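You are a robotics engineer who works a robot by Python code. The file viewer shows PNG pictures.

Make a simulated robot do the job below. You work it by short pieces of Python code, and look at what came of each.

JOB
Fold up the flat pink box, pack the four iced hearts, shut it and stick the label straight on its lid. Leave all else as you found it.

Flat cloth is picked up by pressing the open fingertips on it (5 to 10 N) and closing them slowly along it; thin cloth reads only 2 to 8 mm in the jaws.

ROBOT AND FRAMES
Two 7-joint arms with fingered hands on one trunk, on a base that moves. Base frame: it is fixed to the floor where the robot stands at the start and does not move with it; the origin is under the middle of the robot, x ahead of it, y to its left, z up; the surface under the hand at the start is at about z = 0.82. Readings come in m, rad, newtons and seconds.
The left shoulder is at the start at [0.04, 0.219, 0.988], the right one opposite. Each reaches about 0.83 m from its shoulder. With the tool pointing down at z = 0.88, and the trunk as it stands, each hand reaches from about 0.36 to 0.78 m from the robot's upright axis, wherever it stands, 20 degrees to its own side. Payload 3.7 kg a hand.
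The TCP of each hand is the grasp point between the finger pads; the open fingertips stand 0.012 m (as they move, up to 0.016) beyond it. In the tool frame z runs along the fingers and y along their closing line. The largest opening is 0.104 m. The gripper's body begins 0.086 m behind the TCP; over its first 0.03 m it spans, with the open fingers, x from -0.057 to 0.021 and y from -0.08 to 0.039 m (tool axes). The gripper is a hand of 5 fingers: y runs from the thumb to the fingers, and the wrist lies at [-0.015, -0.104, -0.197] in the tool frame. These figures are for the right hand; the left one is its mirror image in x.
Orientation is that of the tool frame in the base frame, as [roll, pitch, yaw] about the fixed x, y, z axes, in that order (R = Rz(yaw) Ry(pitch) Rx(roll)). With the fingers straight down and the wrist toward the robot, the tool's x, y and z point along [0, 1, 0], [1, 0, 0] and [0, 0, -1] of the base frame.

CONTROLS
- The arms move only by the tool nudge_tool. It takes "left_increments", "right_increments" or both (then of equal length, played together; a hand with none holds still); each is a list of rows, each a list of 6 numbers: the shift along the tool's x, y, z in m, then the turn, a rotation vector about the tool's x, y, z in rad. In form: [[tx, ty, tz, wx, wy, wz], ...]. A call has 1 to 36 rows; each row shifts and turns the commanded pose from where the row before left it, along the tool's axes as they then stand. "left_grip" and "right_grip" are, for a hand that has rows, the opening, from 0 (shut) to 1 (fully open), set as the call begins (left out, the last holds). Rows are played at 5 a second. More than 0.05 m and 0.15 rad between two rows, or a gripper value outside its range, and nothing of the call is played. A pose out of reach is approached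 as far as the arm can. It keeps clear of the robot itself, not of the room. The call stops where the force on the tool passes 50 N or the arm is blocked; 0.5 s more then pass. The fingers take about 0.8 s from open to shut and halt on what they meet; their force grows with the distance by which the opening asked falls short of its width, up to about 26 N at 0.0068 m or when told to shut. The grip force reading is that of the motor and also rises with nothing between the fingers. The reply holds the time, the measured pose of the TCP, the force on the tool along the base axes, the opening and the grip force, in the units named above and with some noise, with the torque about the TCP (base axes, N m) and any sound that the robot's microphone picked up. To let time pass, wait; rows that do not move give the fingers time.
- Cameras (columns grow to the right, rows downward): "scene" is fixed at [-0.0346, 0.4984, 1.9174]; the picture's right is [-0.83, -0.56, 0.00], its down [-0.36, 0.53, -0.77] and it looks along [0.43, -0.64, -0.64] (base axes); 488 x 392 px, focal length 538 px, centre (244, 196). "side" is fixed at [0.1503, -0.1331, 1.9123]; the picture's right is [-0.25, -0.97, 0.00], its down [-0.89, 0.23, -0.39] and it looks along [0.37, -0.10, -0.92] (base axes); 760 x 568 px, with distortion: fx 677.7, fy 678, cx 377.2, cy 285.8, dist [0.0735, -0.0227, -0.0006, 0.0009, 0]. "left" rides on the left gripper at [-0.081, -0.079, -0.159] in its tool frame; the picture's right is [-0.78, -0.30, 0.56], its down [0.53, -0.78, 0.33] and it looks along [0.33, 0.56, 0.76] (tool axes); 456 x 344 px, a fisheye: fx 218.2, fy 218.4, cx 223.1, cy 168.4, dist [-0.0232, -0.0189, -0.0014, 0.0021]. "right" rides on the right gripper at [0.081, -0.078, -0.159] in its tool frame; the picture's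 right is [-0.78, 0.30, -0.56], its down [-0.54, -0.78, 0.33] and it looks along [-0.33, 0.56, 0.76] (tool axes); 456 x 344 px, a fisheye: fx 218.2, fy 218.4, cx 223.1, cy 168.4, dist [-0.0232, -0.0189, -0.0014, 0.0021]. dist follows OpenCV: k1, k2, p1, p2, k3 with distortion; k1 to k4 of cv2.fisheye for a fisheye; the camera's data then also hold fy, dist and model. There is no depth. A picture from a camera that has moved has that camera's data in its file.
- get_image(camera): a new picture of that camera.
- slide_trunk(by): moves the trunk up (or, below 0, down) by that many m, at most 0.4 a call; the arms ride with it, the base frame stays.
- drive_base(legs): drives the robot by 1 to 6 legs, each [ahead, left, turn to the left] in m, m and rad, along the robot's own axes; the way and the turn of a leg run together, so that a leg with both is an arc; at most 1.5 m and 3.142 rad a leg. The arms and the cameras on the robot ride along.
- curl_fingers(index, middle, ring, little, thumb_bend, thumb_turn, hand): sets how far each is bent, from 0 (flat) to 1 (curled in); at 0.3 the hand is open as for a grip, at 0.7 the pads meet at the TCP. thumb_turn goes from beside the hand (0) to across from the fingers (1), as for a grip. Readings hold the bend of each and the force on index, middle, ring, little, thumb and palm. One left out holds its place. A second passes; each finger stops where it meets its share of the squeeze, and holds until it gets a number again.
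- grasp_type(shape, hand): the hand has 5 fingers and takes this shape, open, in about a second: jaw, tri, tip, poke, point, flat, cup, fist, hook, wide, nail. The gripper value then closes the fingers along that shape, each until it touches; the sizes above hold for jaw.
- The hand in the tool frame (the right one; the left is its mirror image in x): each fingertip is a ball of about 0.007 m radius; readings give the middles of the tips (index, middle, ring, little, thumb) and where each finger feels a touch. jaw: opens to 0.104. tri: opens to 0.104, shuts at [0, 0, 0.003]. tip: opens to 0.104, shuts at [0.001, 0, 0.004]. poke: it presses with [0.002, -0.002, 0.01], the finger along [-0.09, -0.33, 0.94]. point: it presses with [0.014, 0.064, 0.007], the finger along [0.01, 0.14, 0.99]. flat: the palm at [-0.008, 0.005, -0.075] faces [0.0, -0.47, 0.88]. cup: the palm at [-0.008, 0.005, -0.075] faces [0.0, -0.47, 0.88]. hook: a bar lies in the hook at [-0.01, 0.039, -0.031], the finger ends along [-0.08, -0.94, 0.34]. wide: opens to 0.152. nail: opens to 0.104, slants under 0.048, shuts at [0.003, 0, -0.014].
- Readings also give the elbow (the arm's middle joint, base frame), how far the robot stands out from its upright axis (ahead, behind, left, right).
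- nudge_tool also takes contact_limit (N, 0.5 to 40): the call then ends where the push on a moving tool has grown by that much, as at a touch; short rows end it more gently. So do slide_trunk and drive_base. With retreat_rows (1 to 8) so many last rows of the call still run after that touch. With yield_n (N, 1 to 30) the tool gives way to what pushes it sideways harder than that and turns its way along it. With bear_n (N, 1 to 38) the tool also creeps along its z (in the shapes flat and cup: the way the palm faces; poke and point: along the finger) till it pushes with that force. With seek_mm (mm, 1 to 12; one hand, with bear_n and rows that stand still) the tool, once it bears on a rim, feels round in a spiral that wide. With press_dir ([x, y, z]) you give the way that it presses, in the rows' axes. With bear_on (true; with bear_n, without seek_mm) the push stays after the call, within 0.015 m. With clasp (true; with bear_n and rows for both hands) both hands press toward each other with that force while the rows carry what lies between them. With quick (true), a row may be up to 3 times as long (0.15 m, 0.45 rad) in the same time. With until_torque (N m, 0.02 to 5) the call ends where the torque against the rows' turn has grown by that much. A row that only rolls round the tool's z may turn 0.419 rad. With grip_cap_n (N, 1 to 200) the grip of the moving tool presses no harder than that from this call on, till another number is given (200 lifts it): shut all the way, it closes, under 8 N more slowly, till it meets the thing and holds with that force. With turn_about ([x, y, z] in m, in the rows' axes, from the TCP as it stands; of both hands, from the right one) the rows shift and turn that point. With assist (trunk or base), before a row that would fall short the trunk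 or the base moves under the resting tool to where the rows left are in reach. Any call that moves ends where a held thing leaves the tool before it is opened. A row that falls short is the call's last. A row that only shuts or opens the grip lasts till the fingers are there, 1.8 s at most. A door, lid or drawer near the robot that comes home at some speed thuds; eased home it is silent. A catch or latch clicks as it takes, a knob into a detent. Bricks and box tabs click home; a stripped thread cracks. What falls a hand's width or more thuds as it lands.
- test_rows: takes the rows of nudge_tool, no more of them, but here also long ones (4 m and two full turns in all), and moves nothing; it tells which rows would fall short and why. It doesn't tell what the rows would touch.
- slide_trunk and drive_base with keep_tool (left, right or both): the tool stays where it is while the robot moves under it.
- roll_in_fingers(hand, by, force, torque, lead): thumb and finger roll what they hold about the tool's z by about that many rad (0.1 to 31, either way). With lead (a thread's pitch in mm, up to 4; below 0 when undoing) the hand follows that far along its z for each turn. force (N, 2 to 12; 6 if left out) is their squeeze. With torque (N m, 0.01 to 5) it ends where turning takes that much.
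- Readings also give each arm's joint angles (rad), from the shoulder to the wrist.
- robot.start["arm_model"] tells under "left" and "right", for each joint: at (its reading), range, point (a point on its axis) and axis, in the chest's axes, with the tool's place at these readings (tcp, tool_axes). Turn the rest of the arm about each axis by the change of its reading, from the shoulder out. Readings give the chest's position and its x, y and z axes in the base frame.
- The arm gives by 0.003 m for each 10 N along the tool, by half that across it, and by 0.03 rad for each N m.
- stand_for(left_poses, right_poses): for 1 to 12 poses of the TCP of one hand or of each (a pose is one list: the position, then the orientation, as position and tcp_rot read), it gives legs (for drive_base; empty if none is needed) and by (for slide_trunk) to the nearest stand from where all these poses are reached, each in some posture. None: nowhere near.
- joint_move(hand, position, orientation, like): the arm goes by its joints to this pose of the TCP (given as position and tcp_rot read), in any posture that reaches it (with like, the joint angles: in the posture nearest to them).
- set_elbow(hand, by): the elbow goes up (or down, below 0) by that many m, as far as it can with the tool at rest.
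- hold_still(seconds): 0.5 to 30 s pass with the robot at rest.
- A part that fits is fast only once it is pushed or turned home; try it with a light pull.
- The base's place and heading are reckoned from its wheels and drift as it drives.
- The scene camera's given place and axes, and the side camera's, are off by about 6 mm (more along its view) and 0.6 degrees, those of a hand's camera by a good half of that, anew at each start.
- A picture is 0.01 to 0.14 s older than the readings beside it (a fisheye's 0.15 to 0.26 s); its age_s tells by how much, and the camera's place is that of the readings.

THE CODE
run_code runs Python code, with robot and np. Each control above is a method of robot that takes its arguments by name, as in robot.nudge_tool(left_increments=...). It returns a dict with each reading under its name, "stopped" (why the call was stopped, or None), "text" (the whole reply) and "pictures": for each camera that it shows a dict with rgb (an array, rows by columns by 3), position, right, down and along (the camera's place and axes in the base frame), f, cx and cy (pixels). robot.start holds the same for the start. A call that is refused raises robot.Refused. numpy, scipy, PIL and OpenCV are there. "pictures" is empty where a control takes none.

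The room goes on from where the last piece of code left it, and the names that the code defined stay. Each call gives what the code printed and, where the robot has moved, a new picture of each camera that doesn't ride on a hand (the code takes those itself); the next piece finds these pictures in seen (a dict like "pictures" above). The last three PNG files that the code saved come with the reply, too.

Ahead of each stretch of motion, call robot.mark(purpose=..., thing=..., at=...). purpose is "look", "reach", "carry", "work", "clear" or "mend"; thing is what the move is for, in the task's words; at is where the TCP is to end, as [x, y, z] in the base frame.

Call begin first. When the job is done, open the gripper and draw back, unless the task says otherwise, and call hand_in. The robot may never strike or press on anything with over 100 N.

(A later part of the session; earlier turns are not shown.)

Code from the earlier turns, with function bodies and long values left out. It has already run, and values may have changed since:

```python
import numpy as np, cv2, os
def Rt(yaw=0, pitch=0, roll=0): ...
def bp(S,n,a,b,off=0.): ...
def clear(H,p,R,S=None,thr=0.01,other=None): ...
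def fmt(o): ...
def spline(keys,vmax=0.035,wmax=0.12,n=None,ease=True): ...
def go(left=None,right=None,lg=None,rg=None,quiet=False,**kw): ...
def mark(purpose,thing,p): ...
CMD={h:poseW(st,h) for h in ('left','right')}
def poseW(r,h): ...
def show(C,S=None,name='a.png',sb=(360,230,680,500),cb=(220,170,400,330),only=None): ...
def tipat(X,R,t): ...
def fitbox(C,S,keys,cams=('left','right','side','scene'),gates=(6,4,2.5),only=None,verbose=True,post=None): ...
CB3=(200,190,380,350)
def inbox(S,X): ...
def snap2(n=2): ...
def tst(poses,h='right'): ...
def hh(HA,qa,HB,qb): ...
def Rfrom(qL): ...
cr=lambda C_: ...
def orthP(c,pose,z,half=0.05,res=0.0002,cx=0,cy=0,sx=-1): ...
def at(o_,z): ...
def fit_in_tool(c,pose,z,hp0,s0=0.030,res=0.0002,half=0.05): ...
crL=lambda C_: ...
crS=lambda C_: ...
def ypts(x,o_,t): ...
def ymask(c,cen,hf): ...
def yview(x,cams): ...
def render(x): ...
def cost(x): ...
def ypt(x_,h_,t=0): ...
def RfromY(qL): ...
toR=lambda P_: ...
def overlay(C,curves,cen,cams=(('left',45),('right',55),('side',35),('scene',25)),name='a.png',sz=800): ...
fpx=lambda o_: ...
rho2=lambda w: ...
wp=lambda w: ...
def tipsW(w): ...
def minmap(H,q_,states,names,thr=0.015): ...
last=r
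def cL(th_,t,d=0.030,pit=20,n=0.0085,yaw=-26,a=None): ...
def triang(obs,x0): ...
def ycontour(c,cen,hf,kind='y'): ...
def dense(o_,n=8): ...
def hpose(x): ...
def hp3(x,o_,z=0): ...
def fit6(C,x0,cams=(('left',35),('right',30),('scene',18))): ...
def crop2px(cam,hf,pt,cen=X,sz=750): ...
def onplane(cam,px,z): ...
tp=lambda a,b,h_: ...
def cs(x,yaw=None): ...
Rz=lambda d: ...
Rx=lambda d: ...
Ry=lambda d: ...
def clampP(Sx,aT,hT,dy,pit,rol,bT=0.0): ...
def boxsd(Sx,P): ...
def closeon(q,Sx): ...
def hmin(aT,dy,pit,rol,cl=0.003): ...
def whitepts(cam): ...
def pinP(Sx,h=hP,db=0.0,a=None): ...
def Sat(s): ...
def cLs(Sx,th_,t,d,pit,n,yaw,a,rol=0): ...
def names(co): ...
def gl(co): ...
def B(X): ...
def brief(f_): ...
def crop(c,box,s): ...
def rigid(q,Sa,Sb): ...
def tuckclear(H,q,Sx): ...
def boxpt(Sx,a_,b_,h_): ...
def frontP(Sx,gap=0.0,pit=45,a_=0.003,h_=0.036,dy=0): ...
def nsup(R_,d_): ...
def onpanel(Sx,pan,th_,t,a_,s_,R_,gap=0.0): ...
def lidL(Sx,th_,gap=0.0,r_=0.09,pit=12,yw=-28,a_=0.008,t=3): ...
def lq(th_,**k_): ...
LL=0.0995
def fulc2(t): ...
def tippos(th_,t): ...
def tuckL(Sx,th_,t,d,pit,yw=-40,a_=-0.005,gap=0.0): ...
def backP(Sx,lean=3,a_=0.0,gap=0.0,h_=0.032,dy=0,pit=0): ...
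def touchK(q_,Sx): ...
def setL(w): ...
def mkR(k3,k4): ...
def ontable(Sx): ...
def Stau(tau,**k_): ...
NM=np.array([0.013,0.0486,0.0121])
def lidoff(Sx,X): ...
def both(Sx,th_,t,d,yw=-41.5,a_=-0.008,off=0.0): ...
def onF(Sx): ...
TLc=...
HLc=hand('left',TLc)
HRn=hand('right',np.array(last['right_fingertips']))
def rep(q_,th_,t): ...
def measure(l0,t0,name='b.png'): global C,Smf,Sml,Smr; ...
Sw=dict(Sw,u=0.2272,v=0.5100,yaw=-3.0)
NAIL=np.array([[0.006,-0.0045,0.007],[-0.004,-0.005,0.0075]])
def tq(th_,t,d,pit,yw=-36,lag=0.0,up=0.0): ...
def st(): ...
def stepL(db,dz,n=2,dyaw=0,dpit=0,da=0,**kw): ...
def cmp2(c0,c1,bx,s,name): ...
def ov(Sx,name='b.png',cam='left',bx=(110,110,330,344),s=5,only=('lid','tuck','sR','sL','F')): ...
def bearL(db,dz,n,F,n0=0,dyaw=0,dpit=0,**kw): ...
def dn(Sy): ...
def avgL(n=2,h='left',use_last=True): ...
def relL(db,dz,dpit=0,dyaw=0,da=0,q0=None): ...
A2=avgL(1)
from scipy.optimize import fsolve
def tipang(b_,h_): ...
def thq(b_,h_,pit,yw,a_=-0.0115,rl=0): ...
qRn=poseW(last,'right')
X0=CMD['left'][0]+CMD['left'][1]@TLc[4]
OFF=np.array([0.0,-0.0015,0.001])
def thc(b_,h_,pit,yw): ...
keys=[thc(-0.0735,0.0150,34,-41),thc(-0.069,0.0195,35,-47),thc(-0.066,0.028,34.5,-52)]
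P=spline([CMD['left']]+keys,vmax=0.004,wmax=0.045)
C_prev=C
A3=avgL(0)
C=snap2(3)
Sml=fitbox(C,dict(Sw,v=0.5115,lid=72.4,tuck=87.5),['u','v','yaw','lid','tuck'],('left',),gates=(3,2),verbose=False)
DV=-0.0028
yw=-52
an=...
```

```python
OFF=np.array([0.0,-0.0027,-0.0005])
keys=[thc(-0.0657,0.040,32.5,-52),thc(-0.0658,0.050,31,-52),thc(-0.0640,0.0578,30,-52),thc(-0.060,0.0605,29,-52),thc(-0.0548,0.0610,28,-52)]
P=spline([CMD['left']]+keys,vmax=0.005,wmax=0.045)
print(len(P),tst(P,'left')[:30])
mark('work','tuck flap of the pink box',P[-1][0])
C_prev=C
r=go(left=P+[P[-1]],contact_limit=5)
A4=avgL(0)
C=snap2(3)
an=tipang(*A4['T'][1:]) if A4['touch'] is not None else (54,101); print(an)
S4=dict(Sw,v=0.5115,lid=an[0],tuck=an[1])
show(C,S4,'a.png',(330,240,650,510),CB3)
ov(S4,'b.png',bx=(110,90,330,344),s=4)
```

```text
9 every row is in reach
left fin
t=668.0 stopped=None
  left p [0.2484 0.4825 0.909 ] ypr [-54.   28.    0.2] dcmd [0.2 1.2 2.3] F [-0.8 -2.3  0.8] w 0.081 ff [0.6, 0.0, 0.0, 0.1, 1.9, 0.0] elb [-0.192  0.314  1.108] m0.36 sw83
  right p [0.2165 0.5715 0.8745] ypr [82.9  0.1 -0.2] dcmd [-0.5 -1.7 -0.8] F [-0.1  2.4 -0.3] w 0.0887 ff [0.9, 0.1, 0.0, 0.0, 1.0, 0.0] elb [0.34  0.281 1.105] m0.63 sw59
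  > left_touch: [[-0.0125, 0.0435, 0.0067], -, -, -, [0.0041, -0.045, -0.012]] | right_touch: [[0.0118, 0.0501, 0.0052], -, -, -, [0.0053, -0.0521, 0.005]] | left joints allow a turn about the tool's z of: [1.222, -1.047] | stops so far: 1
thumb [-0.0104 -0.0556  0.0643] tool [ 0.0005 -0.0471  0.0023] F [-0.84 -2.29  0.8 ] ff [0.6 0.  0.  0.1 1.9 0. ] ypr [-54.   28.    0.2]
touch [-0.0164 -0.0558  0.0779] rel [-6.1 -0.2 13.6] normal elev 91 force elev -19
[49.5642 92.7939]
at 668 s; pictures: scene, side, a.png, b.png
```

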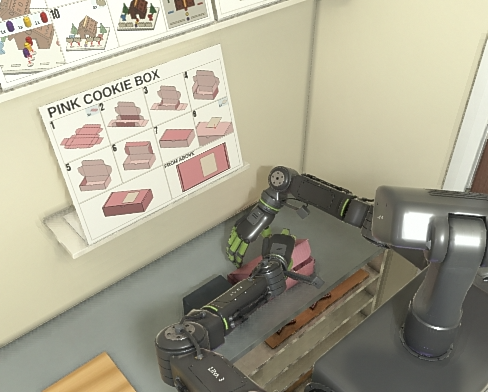

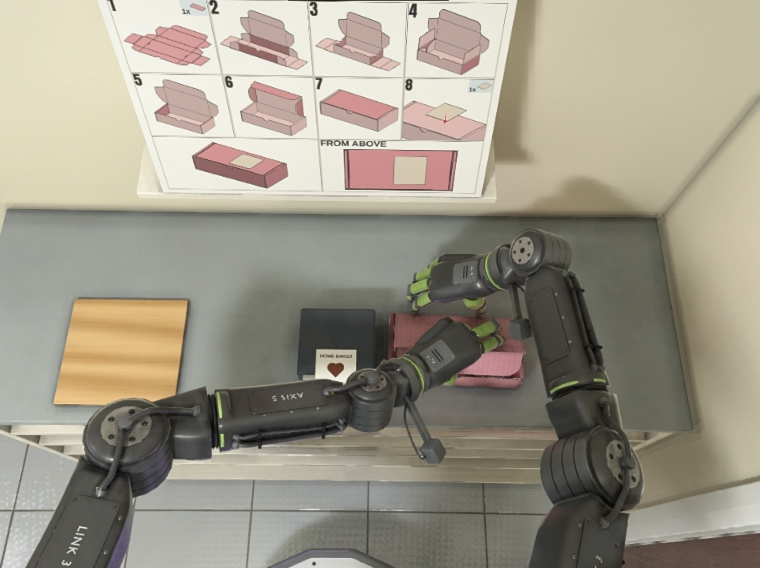

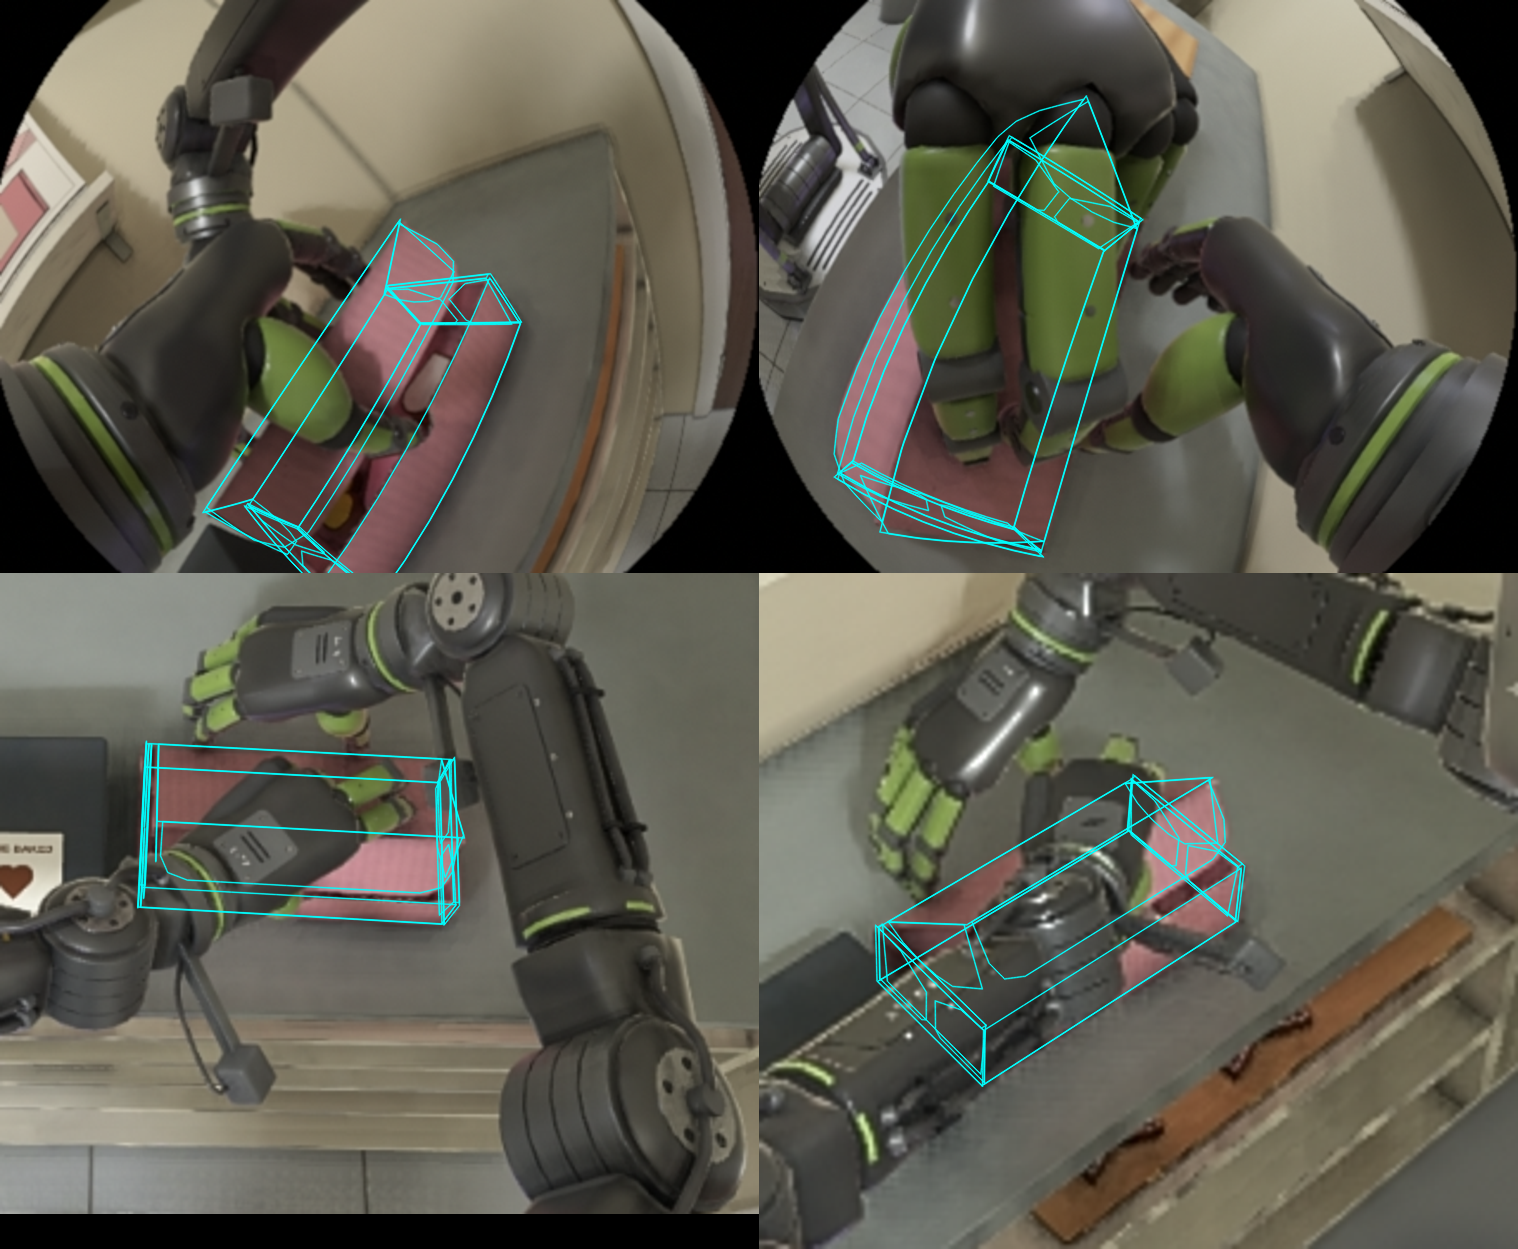

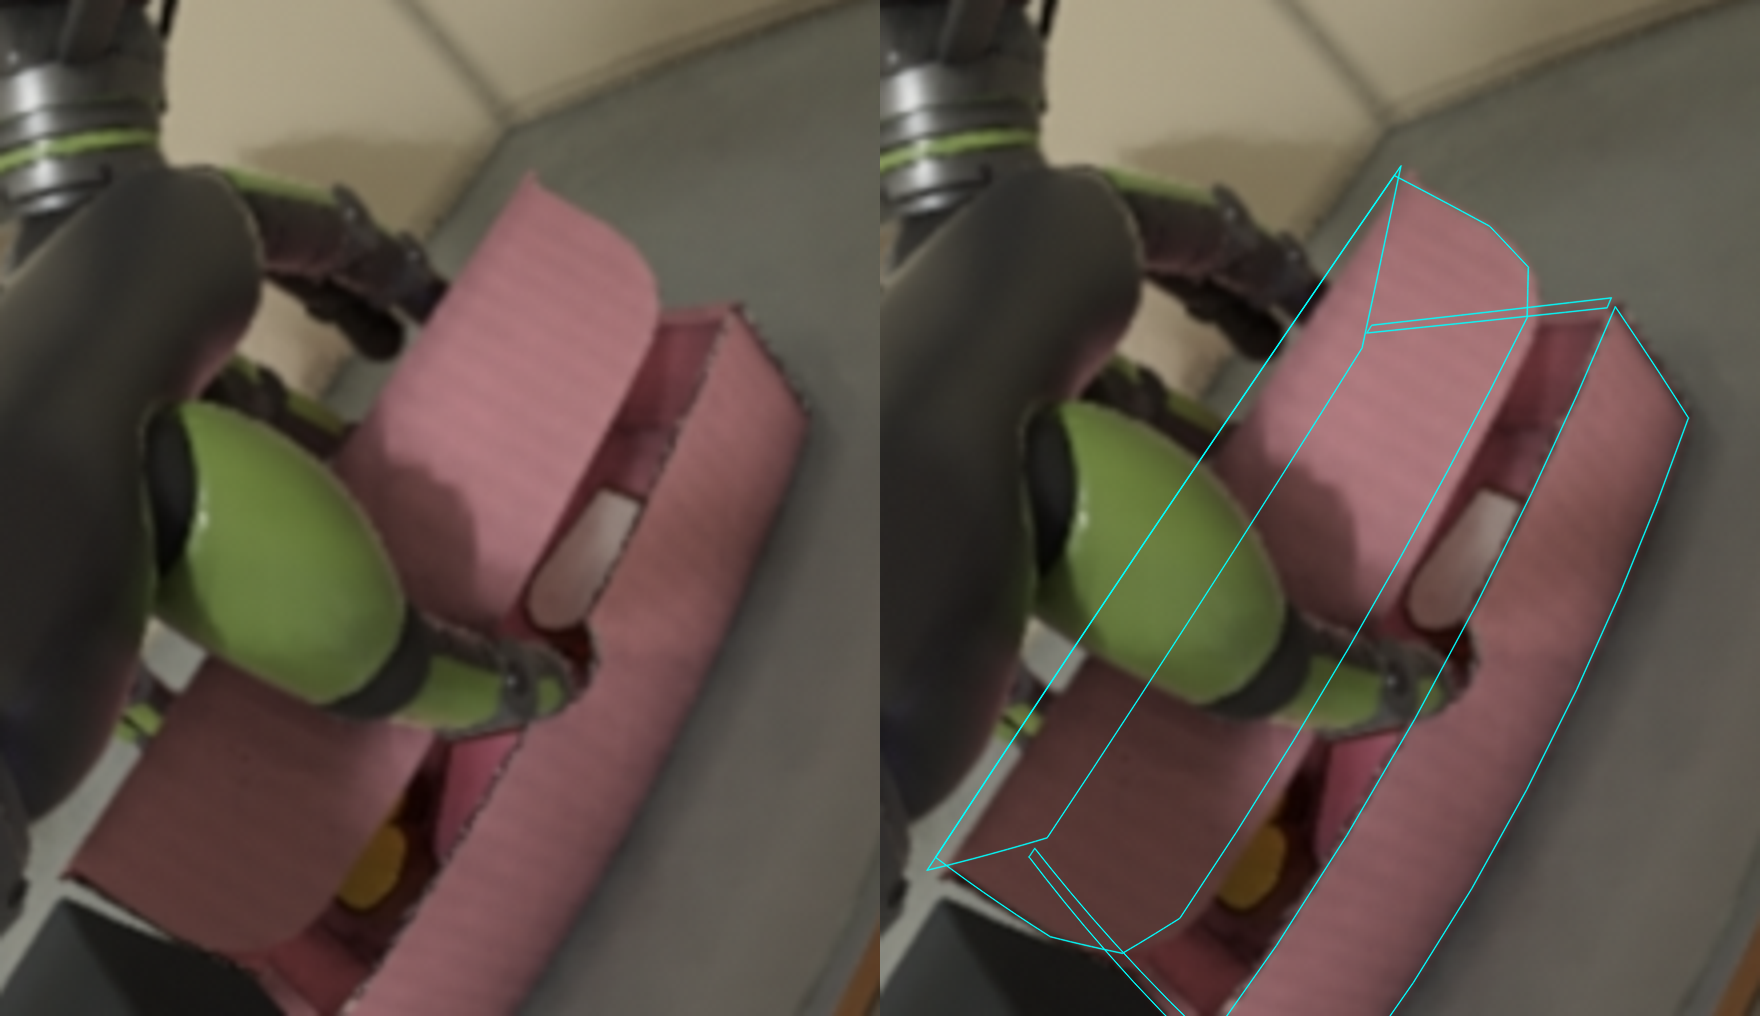

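```python
TH=np.array([[.0036,.0022,-.015],[.0041,.0038,-.005],[.0035,.004,.0043],[.0055,-.0045,.007],[-.004,-.005,.0075],[-.0036,.0022,-.015],[-.004,.0038,-.005],[-.0035,.004,.0043]])
THc=np.array([0.0005,-0.0474,0.003])
THp=np.vstack([TH[0]+(TH[1]-TH[0])*s for s in np.linspace(-0.5,1,16)]+[TH[1]+(TH[2]-TH[1])*s for s in np.linspace(0,1,10)]+[TH[2]+(TH[3]-TH[2])*s for s in np.linspace(0,1,8)])
IX=np.array([-0.0125,0.0435,0.0067])
Sb=dict(Sw,v=0.5112)
def solve_state(q_,idx=None):
    # lid angle from the fingers, tuck angle from the thumb (b-h plane, frame Sb)
    H0=inbox(Sb,bp(dict(Sb,lid=90),'lid',0,0.1008,0))[1:]
    fp=[IX]+[np.array(TLc[i])+q_[1].T@np.array([0,0.003,-0.0062]) for i in (0,1)]+[NM]
    ths=[]
    for x_ in fp:
        X=inbox(Sb,q_[0]+q_[1]@x_)[1:]-H0; r_=np.hypot(*X)
        ths.append((np.degrees(np.arctan2(-X[0],X[1])+0.0008/r_),r_))
    th_,r_=max(ths); a_=np.radians(th_); Cr=H0+LL*np.array([-np.sin(a_),np.cos(a_)])
    pts=np.array([inbox(Sb,q_[0]+q_[1]@(THc+x_))[1:] for x_ in THp])-Cr; d_=np.hypot(*pts.T); g=np.degrees(np.arctan2(-pts[:,0],pts[:,1])+0.0008/d_)%360
    ok=d_<=0.0452
    if not ok.any(): return th_,None,None,None,r_
    i=np.argmax(np.where(ok,g,-1)); gg=np.radians(g[i]); tip=Cr+0.0449*np.array([-np.sin(gg),np.cos(gg)])
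    return round(th_,1),round(g[i]-th_,1),tip.round(4).tolist(),round(d_[i],4),round(r_,3),[round(x[0],1) for x in ths]
qa=(A4['p'],A4['R']); print('now',solve_state(qa), 'F mid b -0.0511, rim 0.0493 in this frame')
print('thumb in Sb',inbox(Sb,qa[0]+qa[1]@TLc[4]))
def thq2(b_,h_,pit,yw=-51.6,a_=-0.0108): return tipat(boxpt(Sb,a_,b_,h_+0.0008),Rt(Sb['yaw']+yw,pit,0),TLc[4])
for b_,h_,pit in [(-0.053,0.063,25),(-0.052,0.0615,22),(-0.051,0.0605,19),(-0.050,0.060,16),(-0.0495,0.060,13),(-0.0495,0.060,10),(-0.0495,0.060,7)]:
    q_=thq2(b_,h_,pit); s_=solve_state(q_)
    print((b_,h_,pit),s_,hh(HRn,qRn,HLc,q_)[0],fmt(clear(HLc,*q_,dict(Sb,lid=s_[0],tuck=s_[1] or 100),0.008)))
```

```text
now (np.float64(50.1), np.float64(93.0), [-0.0522, 0.0773], np.float64(0.0449), np.float64(0.083), [np.float64(50.1), np.float64(47.8), np.float64(40.1), np.float64(37.6)]) F mid b -0.0511, rim 0.0493 in this frame
thumb in Sb [-0.0103 -0.0536  0.0628]
Traceback (most recent call last):
  File "code483", line 25, in <module>
    print((b_,h_,pit),s_,hh(HRn,qRn,HLc,q_)[0],fmt(clear(HLc,*q_,dict(Sb,lid=s_[0],tuck=s_[1] or 100),0.008)))
                                                   ~~~~~^^^^^^^^^^^^^^^^^^^^^^^^^^^^^^^^^^^^^^^^^^^^^^^^^^^^
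ValueError: operands could not be broadcast together with shapes (123,) (8,3)
at 668 s; pictures: none, as the robot has not moved
```

```python
THV=TH.copy()
import dis, types
def uses(f,name):
    def rec(c): return name in c.co_names or any(rec(k) for k in c.co_consts if isinstance(k,types.CodeType))
    return rec(f.__code__)
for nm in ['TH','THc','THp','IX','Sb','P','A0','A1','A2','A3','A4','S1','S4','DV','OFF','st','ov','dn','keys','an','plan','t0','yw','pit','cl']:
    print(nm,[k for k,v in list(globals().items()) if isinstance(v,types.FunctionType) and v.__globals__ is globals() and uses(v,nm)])
ins=list(dis.get_instructions(clear))
for i,x in enumerate(ins):
    if x.argval=='TH': print([(y.opname,y.argrepr) for y in ins[max(0,i-8):i+8]])
```

```text
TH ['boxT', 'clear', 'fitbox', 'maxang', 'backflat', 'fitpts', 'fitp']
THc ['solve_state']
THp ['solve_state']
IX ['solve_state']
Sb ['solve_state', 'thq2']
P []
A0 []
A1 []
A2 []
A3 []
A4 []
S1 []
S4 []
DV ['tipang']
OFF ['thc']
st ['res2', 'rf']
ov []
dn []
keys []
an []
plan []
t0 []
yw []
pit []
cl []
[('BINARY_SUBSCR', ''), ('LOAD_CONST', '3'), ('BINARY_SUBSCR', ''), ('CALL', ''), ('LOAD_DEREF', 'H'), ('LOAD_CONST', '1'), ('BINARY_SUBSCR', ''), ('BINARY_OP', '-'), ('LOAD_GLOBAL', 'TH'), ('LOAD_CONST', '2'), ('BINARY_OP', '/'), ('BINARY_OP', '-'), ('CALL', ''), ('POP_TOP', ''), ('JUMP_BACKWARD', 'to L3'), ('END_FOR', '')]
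at 668 s; pictures: none, as the robot has not moved
```

```python
TH=0.0016
for b_,h_,pit in [(-0.053,0.063,25),(-0.052,0.0615,22),(-0.051,0.0605,19),(-0.050,0.060,16),(-0.0495,0.060,13),(-0.0495,0.060,10),(-0.0495,0.060,7),(-0.0495,0.060,4)]:
    q_=thq2(b_,h_,pit); s_=solve_state(q_)
    print((b_,h_,pit),[x if isinstance(x,list) and len(x)==2 else np.round(x,3).tolist() for x in s_],hh(HRn,qRn,HLc,q_)[0],fmt(clear(HLc,*q_,dict(Sb,lid=s_[0],tuck=s_[1] or 100),0.008)))
print(tst([thq2(-0.0495,0.060,7)],'left')[:40])
```

```text
(-0.053, 0.063, 25) [51.6, 99.7, [-0.0485, 0.0718], 0.045, 0.079, [51.6, 49.3, 41.3, 39.0]] 28.2 F/thumb:6 lid/index:-0 lid/middle:8 tuck/thumb:-2
(-0.052, 0.0615, 22) [54.2, 105.5, [-0.0452, 0.0654], 0.045, 0.073, [54.2, 52.1, 43.7, 41.6]] 23.7 F/thumb:4 lid/index:-1 lid/middle:7 tuck/thumb:-0
(-0.051, 0.0605, 19) [57.0, 108.6, [-0.0436, 0.0599], 0.045, 0.068, [57.0, 55.1, 46.4, 44.7]] 18.6 F/thumb:3 lid/index:-1 lid/middle:6 tuck/thumb:-0
(-0.05, 0.06, 16) [60.0, 110.3, [-0.0427, 0.0548], 0.042, 0.064, [60.0, 58.4, 49.6, 48.2]] 13.9 F/thumb:2 lid/index:-1 lid/middle:6 tuck/thumb:0
(-0.0495, 0.06, 13) [63.3, 110.5, [-0.0427, 0.0494], 0.037, 0.061, [63.3, 62.2, 53.5, 52.8]] 10.2 F/thumb:3 lid/index:-1 lid/middle:5 lid/thumb:6 tuck/thumb:0
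(-0.0495, 0.06, 10) [67.2, 110.5, [-0.0425, 0.043], 0.031, 0.058, [67.2, 66.8, 58.9, 59.0]] 7.5 F/thumb:3 lid/index:-2 lid/middle:3 lid/thumb:2 tuck/thumb:-0
(-0.0495, 0.06, 7) [72.0, 113.0, [-0.0397, 0.0352], 0.014, 0.048, [71.6, 72.0, 65.3, 66.4]] 4.7 F/thumb:3 lid/index:-2 lid/middle:2 lid/thumb:-2 tuck/thumb:-2
(-0.0495, 0.06, 4) [77.8, 281.8, [-0.0459, 0.1152], 0.008, 0.046, [76.3, 77.8, 72.9, 75.0]] 1.3 F/thumb:3 lid/index:-1 lid/middle:2 lid/thumb:-5 tuck/thumb:-6 tuck/thumb1:-11
every row is in reach
left fingertips at
at 668 s; pictures: scene, side
```

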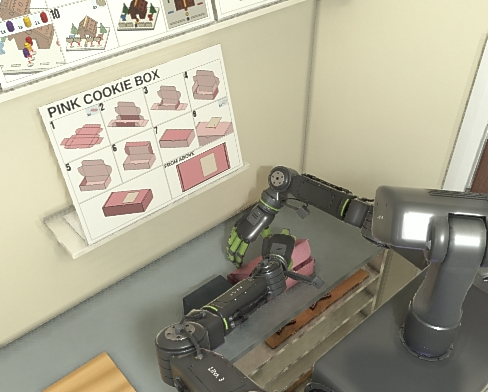

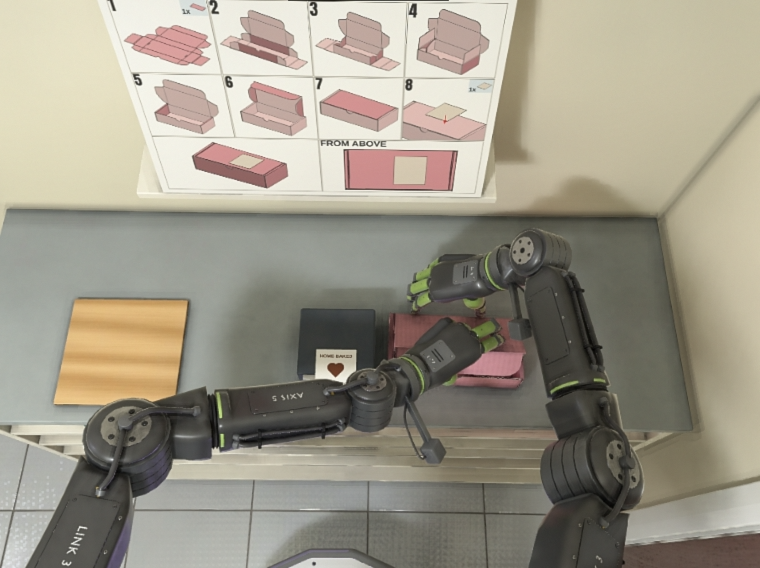

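```python
des=[(-0.0536,0.0622,25,-52),(-0.0535,0.061,21.5,-53),(-0.0533,0.0602,18,-54.5),(-0.0530,0.060,15,-56),(-0.0530,0.060,12,-57)]
for d_ in des+[(-0.0535,0.060,10,-57)]:
    q_=thq2(*d_); s_=solve_state(q_)
    print(d_,[x if isinstance(x,list) and len(x)==2 else np.round(x,3).tolist() for x in s_],hh(HRn,qRn,HLc,q_)[0],fmt(clear(HLc,*q_,dict(Sb,lid=s_[0],tuck=s_[1] or 100),0.008)),inbox(Sb,q_[0]+q_[1]@IX).round(3))
Xc=CMD['left'][0]+CMD['left'][1]@TLc[4]; print(inbox(Sb,Xc),inbox(Sb,qa[0]+qa[1]@TLc[4]))
```

```text
(-0.0536, 0.0622, 25, -52) [52.5, 100.8, [-0.0481, 0.0697], 0.045, 0.079, [52.5, 50.4, 42.5, 40.3]] 28.7 F/thumb:5 lid/index:-1 lid/middle:7 tuck/thumb:-1 [ 0.063 -0.011  0.098]
(-0.0535, 0.061, 21.5, -53) [56.4, 104.9, [-0.0462, 0.0618], 0.045, 0.075, [56.4, 54.6, 46.6, 44.8]] 24.2 F/thumb:4 lid/index:-1 lid/middle:7 tuck/thumb:-1 [ 0.066 -0.011  0.092]
(-0.0533, 0.0602, 18, -54.5) [60.8, 105.4, [-0.0465, 0.0542], 0.041, 0.073, [60.8, 59.5, 51.9, 50.7]] 19.7 F/thumb:3 lid/index:-1 lid/middle:6 tuck/thumb:0 [ 0.068 -0.012  0.085]
(-0.053, 0.06, 15, -56) [64.7, 104.6, [-0.0472, 0.0478], 0.035, 0.071, [64.7, 63.8, 56.8, 56.2]] 16.7 F/thumb:3 lid/index:-1 lid/middle:5 tuck/thumb:0 [ 0.07  -0.013  0.081]
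(-0.053, 0.06, 12, -57) [68.4, 103.6, [-0.0477, 0.0414], 0.029, 0.07, [68.4, 68.2, 62.0, 62.0]] 14.7 F/thumb:3 lid/index:-2 lid/middle:4 lid/thumb:5 tuck/thumb:0 [ 0.072 -0.014  0.076]
(-0.0535, 0.06, 10, -57) [71.1, 101.9, [-0.0485, 0.0369], 0.025, 0.061, [70.9, 71.1, 65.5, 66.0]] 13.8 F/thumb:3 lid/index:-2 lid/middle:3 lid/thumb:3 tuck/thumb:-0 [ 0.072 -0.014  0.073]
[-0.0106 -0.0545  0.0605] [-0.0103 -0.0536  0.0628]
at 668 s; pictures: none, as the robot has not moved
```

```python
keys=[thq2(b_-0.0002,h_-0.0017,p_,y_) for b_,h_,p_,y_ in des]
P=spline([CMD['left']]+keys,vmax=0.003,wmax=0.03)
print(len(P),tst(P,'left')[:30])
mark('work','lid of the pink box',P[-1][0])
C_prev=C
r=go(left=P+[P[-1]],contact_limit=7)
A5=avgL(0)
C=snap2(3)
s_=solve_state((A5['p'],A5['R'])); print(s_)
S5=dict(Sb,lid=s_[0],tuck=s_[1])
show(C,S5,'a.png',(330,240,650,510),CB3)
ov(S5,'b.png',bx=(110,90,330,344),s=4)
```

```text
11 every row is in reach
left fin
t=671.0 stopped=None
  left p [0.2554 0.4842 0.8959] ypr [-59.1  12.6   0.3] dcmd [0.6 1.7 3.7] F [-0.8 -2.5  1.6] w 0.079 ff [2.1, 0.0, 0.1, 0.1, 2.6, 0.1] elb [-0.148  0.315  1.139] m0.22 sw87
  right p [0.2165 0.5714 0.8748] ypr [82.9 -0.  -0.3] dcmd [-0.5 -1.8 -0.5] F [-0.4  2.4  0.4] w 0.0888 ff [1.3, 0.0, 0.1, 0.0, 1.2, 0.1] elb [0.341 0.283 1.106] m0.63 sw59
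  > left_touch: [[-0.0103, 0.0446, 0.01], -, -, -, [0.0061, -0.0429, 0.0038]] | right_touch: [[0.0128, 0.0506, 0.0032], -, -, -, [0.0048, -0.0533, 0.0042]] | left joints allow a turn about the tool's z of: [0.0, -0.873] | stops so far: 1
thumb [-0.0097 -0.0537  0.0618] tool [ 0.0003 -0.0475  0.0032] F [-0.79 -2.49  1.6 ] ff [2.1 0.  0.1 0.1 2.6 0.1] ypr [-59.1  12.6   0.3]
touch [-0.009  -0.0463  0.0622] rel [0.7 7.4 0.4] normal elev 3 force elev -33
(np.float64(66.0), np.float64(106.2), [-0.0459, 0.0453], np.float64(0.0316), np.float64(0.07), [np.float64(66.0), np.float64(65.4), np.float64(58.5), np.float64(58.3)])
at 671 s; pictures: scene, side, a.png, b.png
```

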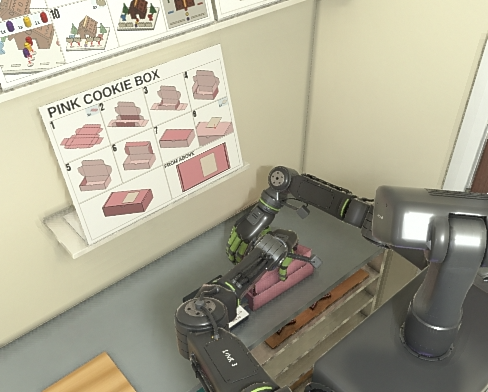

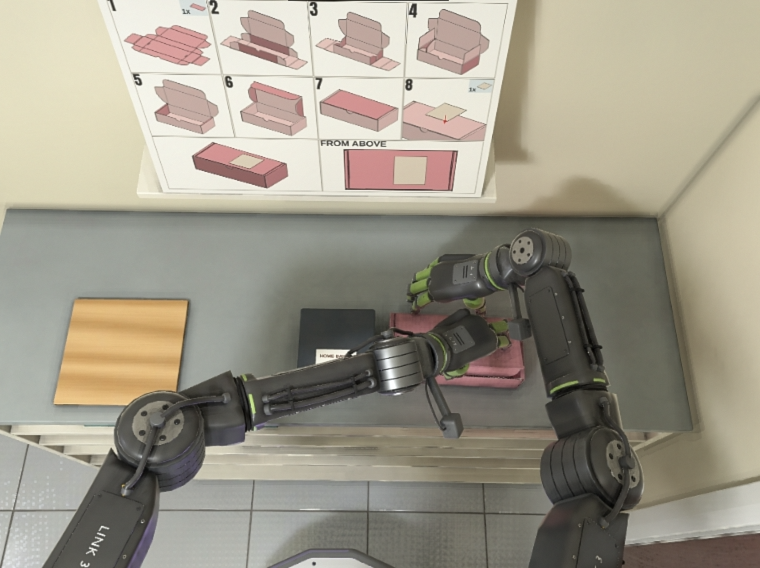

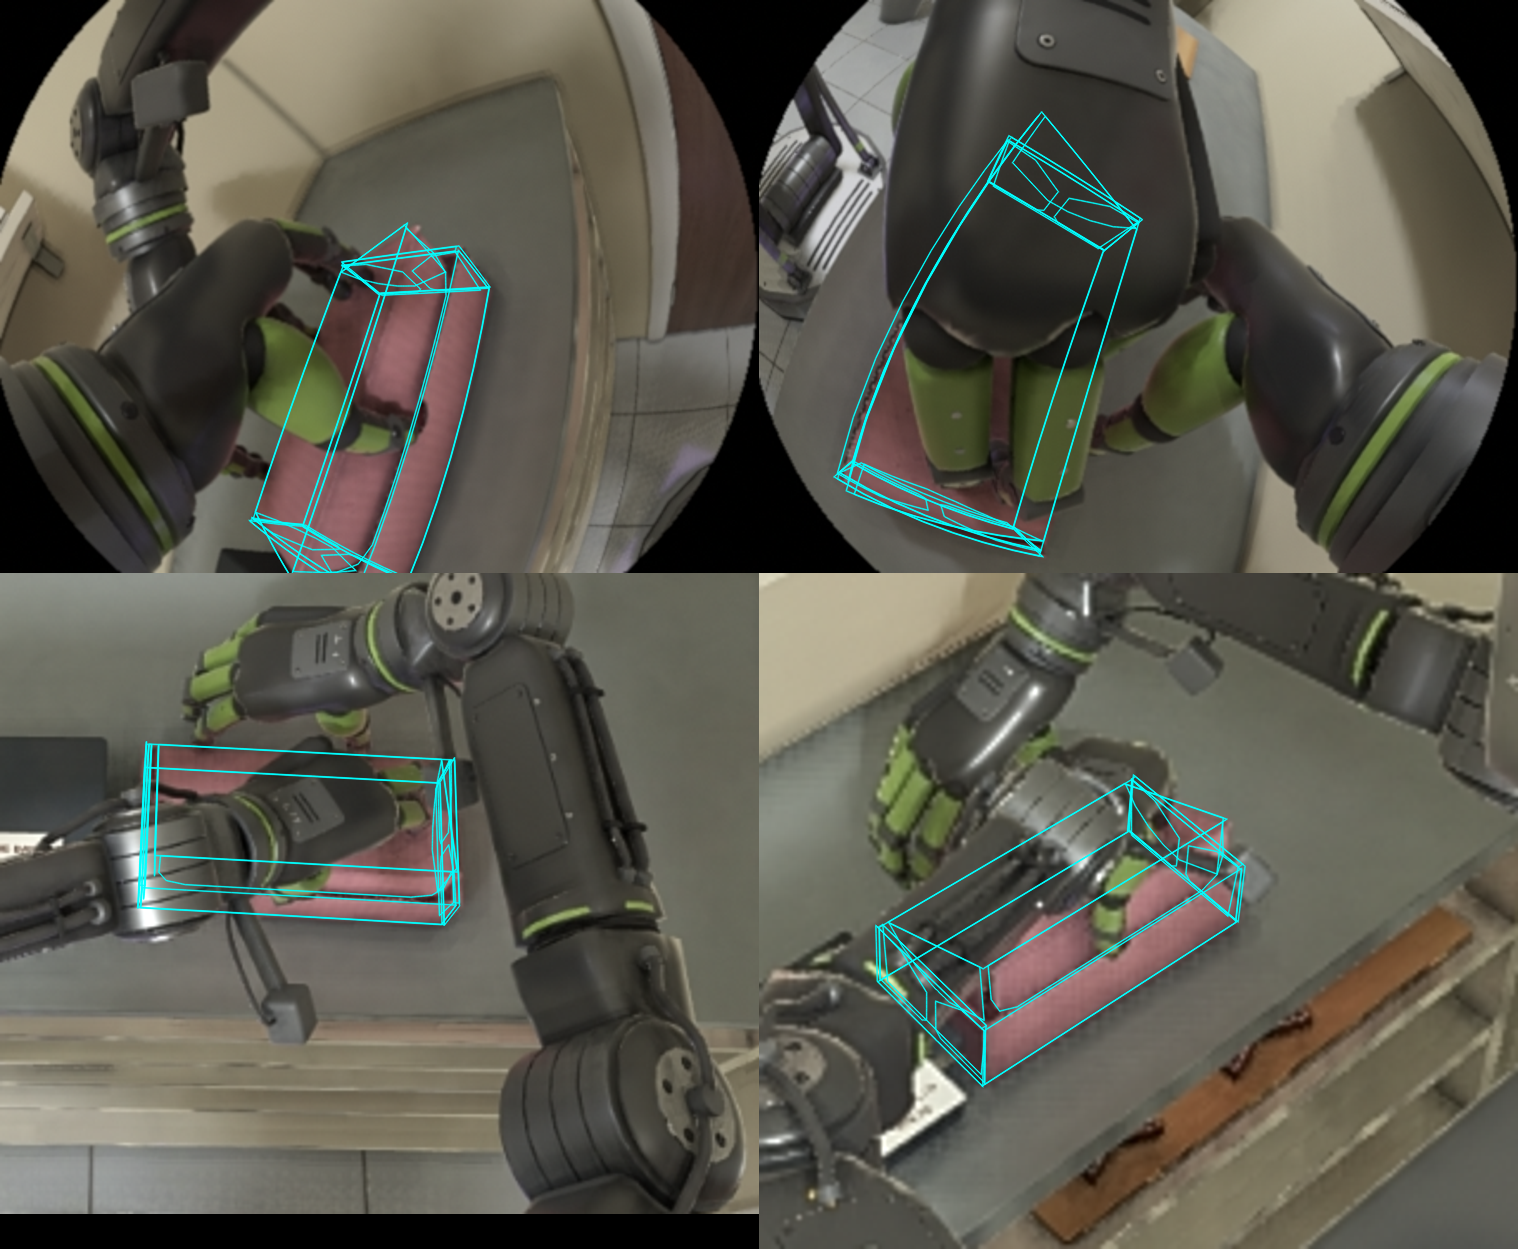

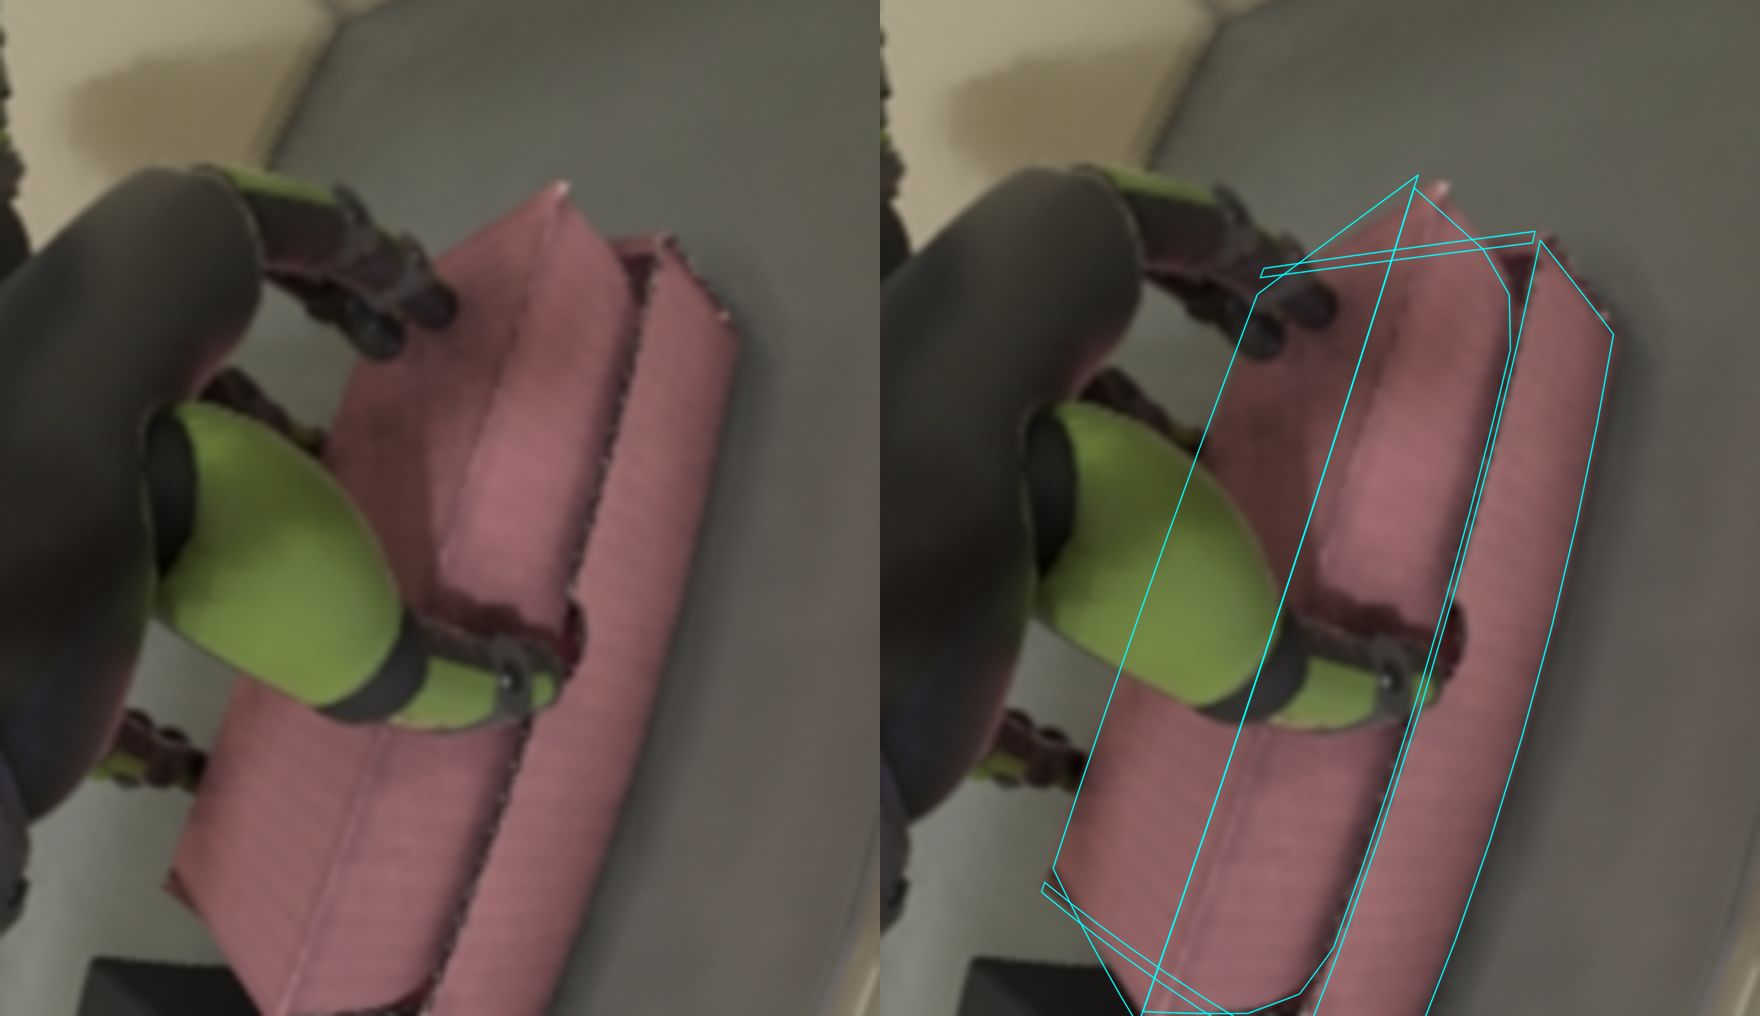

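```python
IX=np.array([-0.0103,0.0446,0.0100])
qa=(A5['p'],A5['R']); Xi=inbox(Sb,qa[0]+qa[1]@IX); Xic=inbox(Sb,CMD['left'][0]+CMD['left'][1]@IX); print(Xi,Xic)
def ixq(b_,h_,pit,yw,a_=Xi[0]): return tipat(boxpt(Sb,a_,b_,h_+0.0008),Rt(Sb['yaw']+yw,pit,0),IX)
des=[(Xi[1]-0.001,Xi[2]-0.002,12,-50),(Xi[1]-0.0035,Xi[2]-0.008,12.5,-45),(Xi[1]-0.0055,0.059,14,-42),(Xi[1]-0.006,0.0495,15,-41)]
for d_ in des:
    q_=ixq(*d_); th_=np.degrees(np.arctan2(0.0515-d_[0],d_[1]-0.0500))
    print(np.round(d_,4),round(th_,1),'thumb',inbox(Sb,q_[0]+q_[1]@TLc[4]).round(4),hh(HRn,qRn,HLc,q_)[0],fmt(clear(HLc,*q_,dict(Sb,lid=th_,tuck=180-th_-3),0.01)))
print(tst([ixq(*d_) for d_ in des],'left')[:40])
```

```text
[ 0.0723 -0.0093  0.0754] [ 0.0719 -0.0113  0.0711]
[ -0.0103   0.0734  12.     -50.    ] 69.3 thumb [-0.0046 -0.062   0.0605] 21.5 F/thumb:7 lid/index:0 lid/middle:5
[ -0.0128   0.0674  12.5    -45.    ] 74.9 thumb [ 0.0002 -0.0709  0.0537] 30.0 lid/index:0 lid/middle:3
[ -0.0148   0.059   14.     -42.    ] 82.3 thumb [ 0.0036 -0.0763  0.043 ] 36.8 lid/index:0 lid/middle:2
[ -0.0153   0.0495  15.     -41.    ] 90.4 thumb [ 0.0049 -0.0778  0.0319] 39.7 lid/index:-0 lid/middle:-0
every row is in reach
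left fingertips at
at 671 s; pictures: scene, side
```

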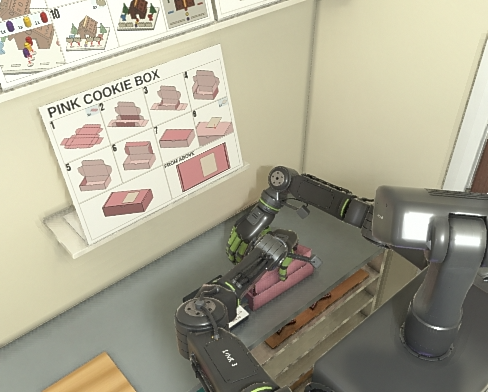

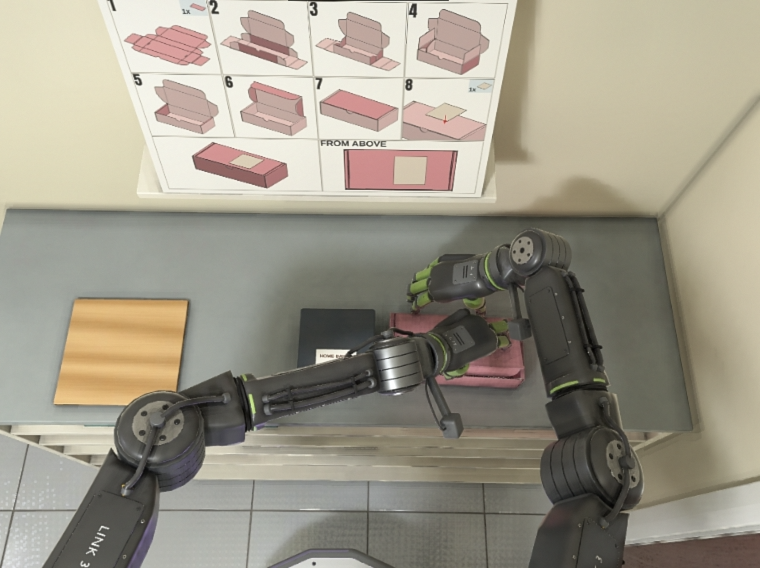

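```python
keys=[ixq(d_[0]-0.002,d_[1]-o_,d_[2],d_[3]) for d_,o_ in zip(des,(0.004,0.0035,0.003,0.0025))]
P=spline([CMD['left']]+keys,vmax=0.005,wmax=0.05)
print(len(P))
mark('work','lid of the pink box',P[-1][0])
C_prev=C
r=go(left=P+[P[-1]],contact_limit=9)
A6=avgL(0)
print('index',inbox(Sb,A6['p']+A6['R']@IX).round(4))
C=snap2(3)
S6=dict(Sb,lid=90,tuck=90)
show(C,S6,'a.png',(330,240,650,510),CB3)
ov(S6,'b.png',bx=(110,90,330,344),s=4)
```

```text
10
t=673.2 stopped=stopped in row 9 (right hand): the held thing left the tool; the commanded pose is now the measured one
  left p [0.2593 0.4683 0.8799] ypr [-44.1  14.    0.3] dcmd [-1.3  3.5 14.2] F [0.6 0.1 0.6] w 0.0813 ff [0.0, 0.0, 0.0, 0.1, 0.0, 0.0] elb [-0.141  0.296  1.097] m0.21 sw74
  right p [0.2165 0.5713 0.8747] ypr [83.1  0.1 -0.3] dcmd [-0.6 -1.9 -0.6] F [-0.3  0.6 -0.1] w 0.0896 ff [0.0, 0.1, 0.0, 0.0, 0.5, 0.1] elb [0.336 0.281 1.107] m0.63 sw59
  > right_touch: [-, -, -, -, [0.0069, -0.0535, 0.0044]] | left joints allow a turn about the tool's z of: [0.349, -0.524] | stops so far: 1 | stopped in row 9 (right hand): the held thing left the tool; the commanded pose is now the measured one
thumb [ 0.0016 -0.0779  0.0452] tool [ 0.0015 -0.048   0.0025] F [0.61 0.06 0.6 ] ff [0.  0.  0.  0.1 0.  0. ] ypr [-44.1  14.    0.3]
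index [ 0.0712 -0.0143  0.0605]
at 673 s; pictures: scene, side, a.png, b.png
```

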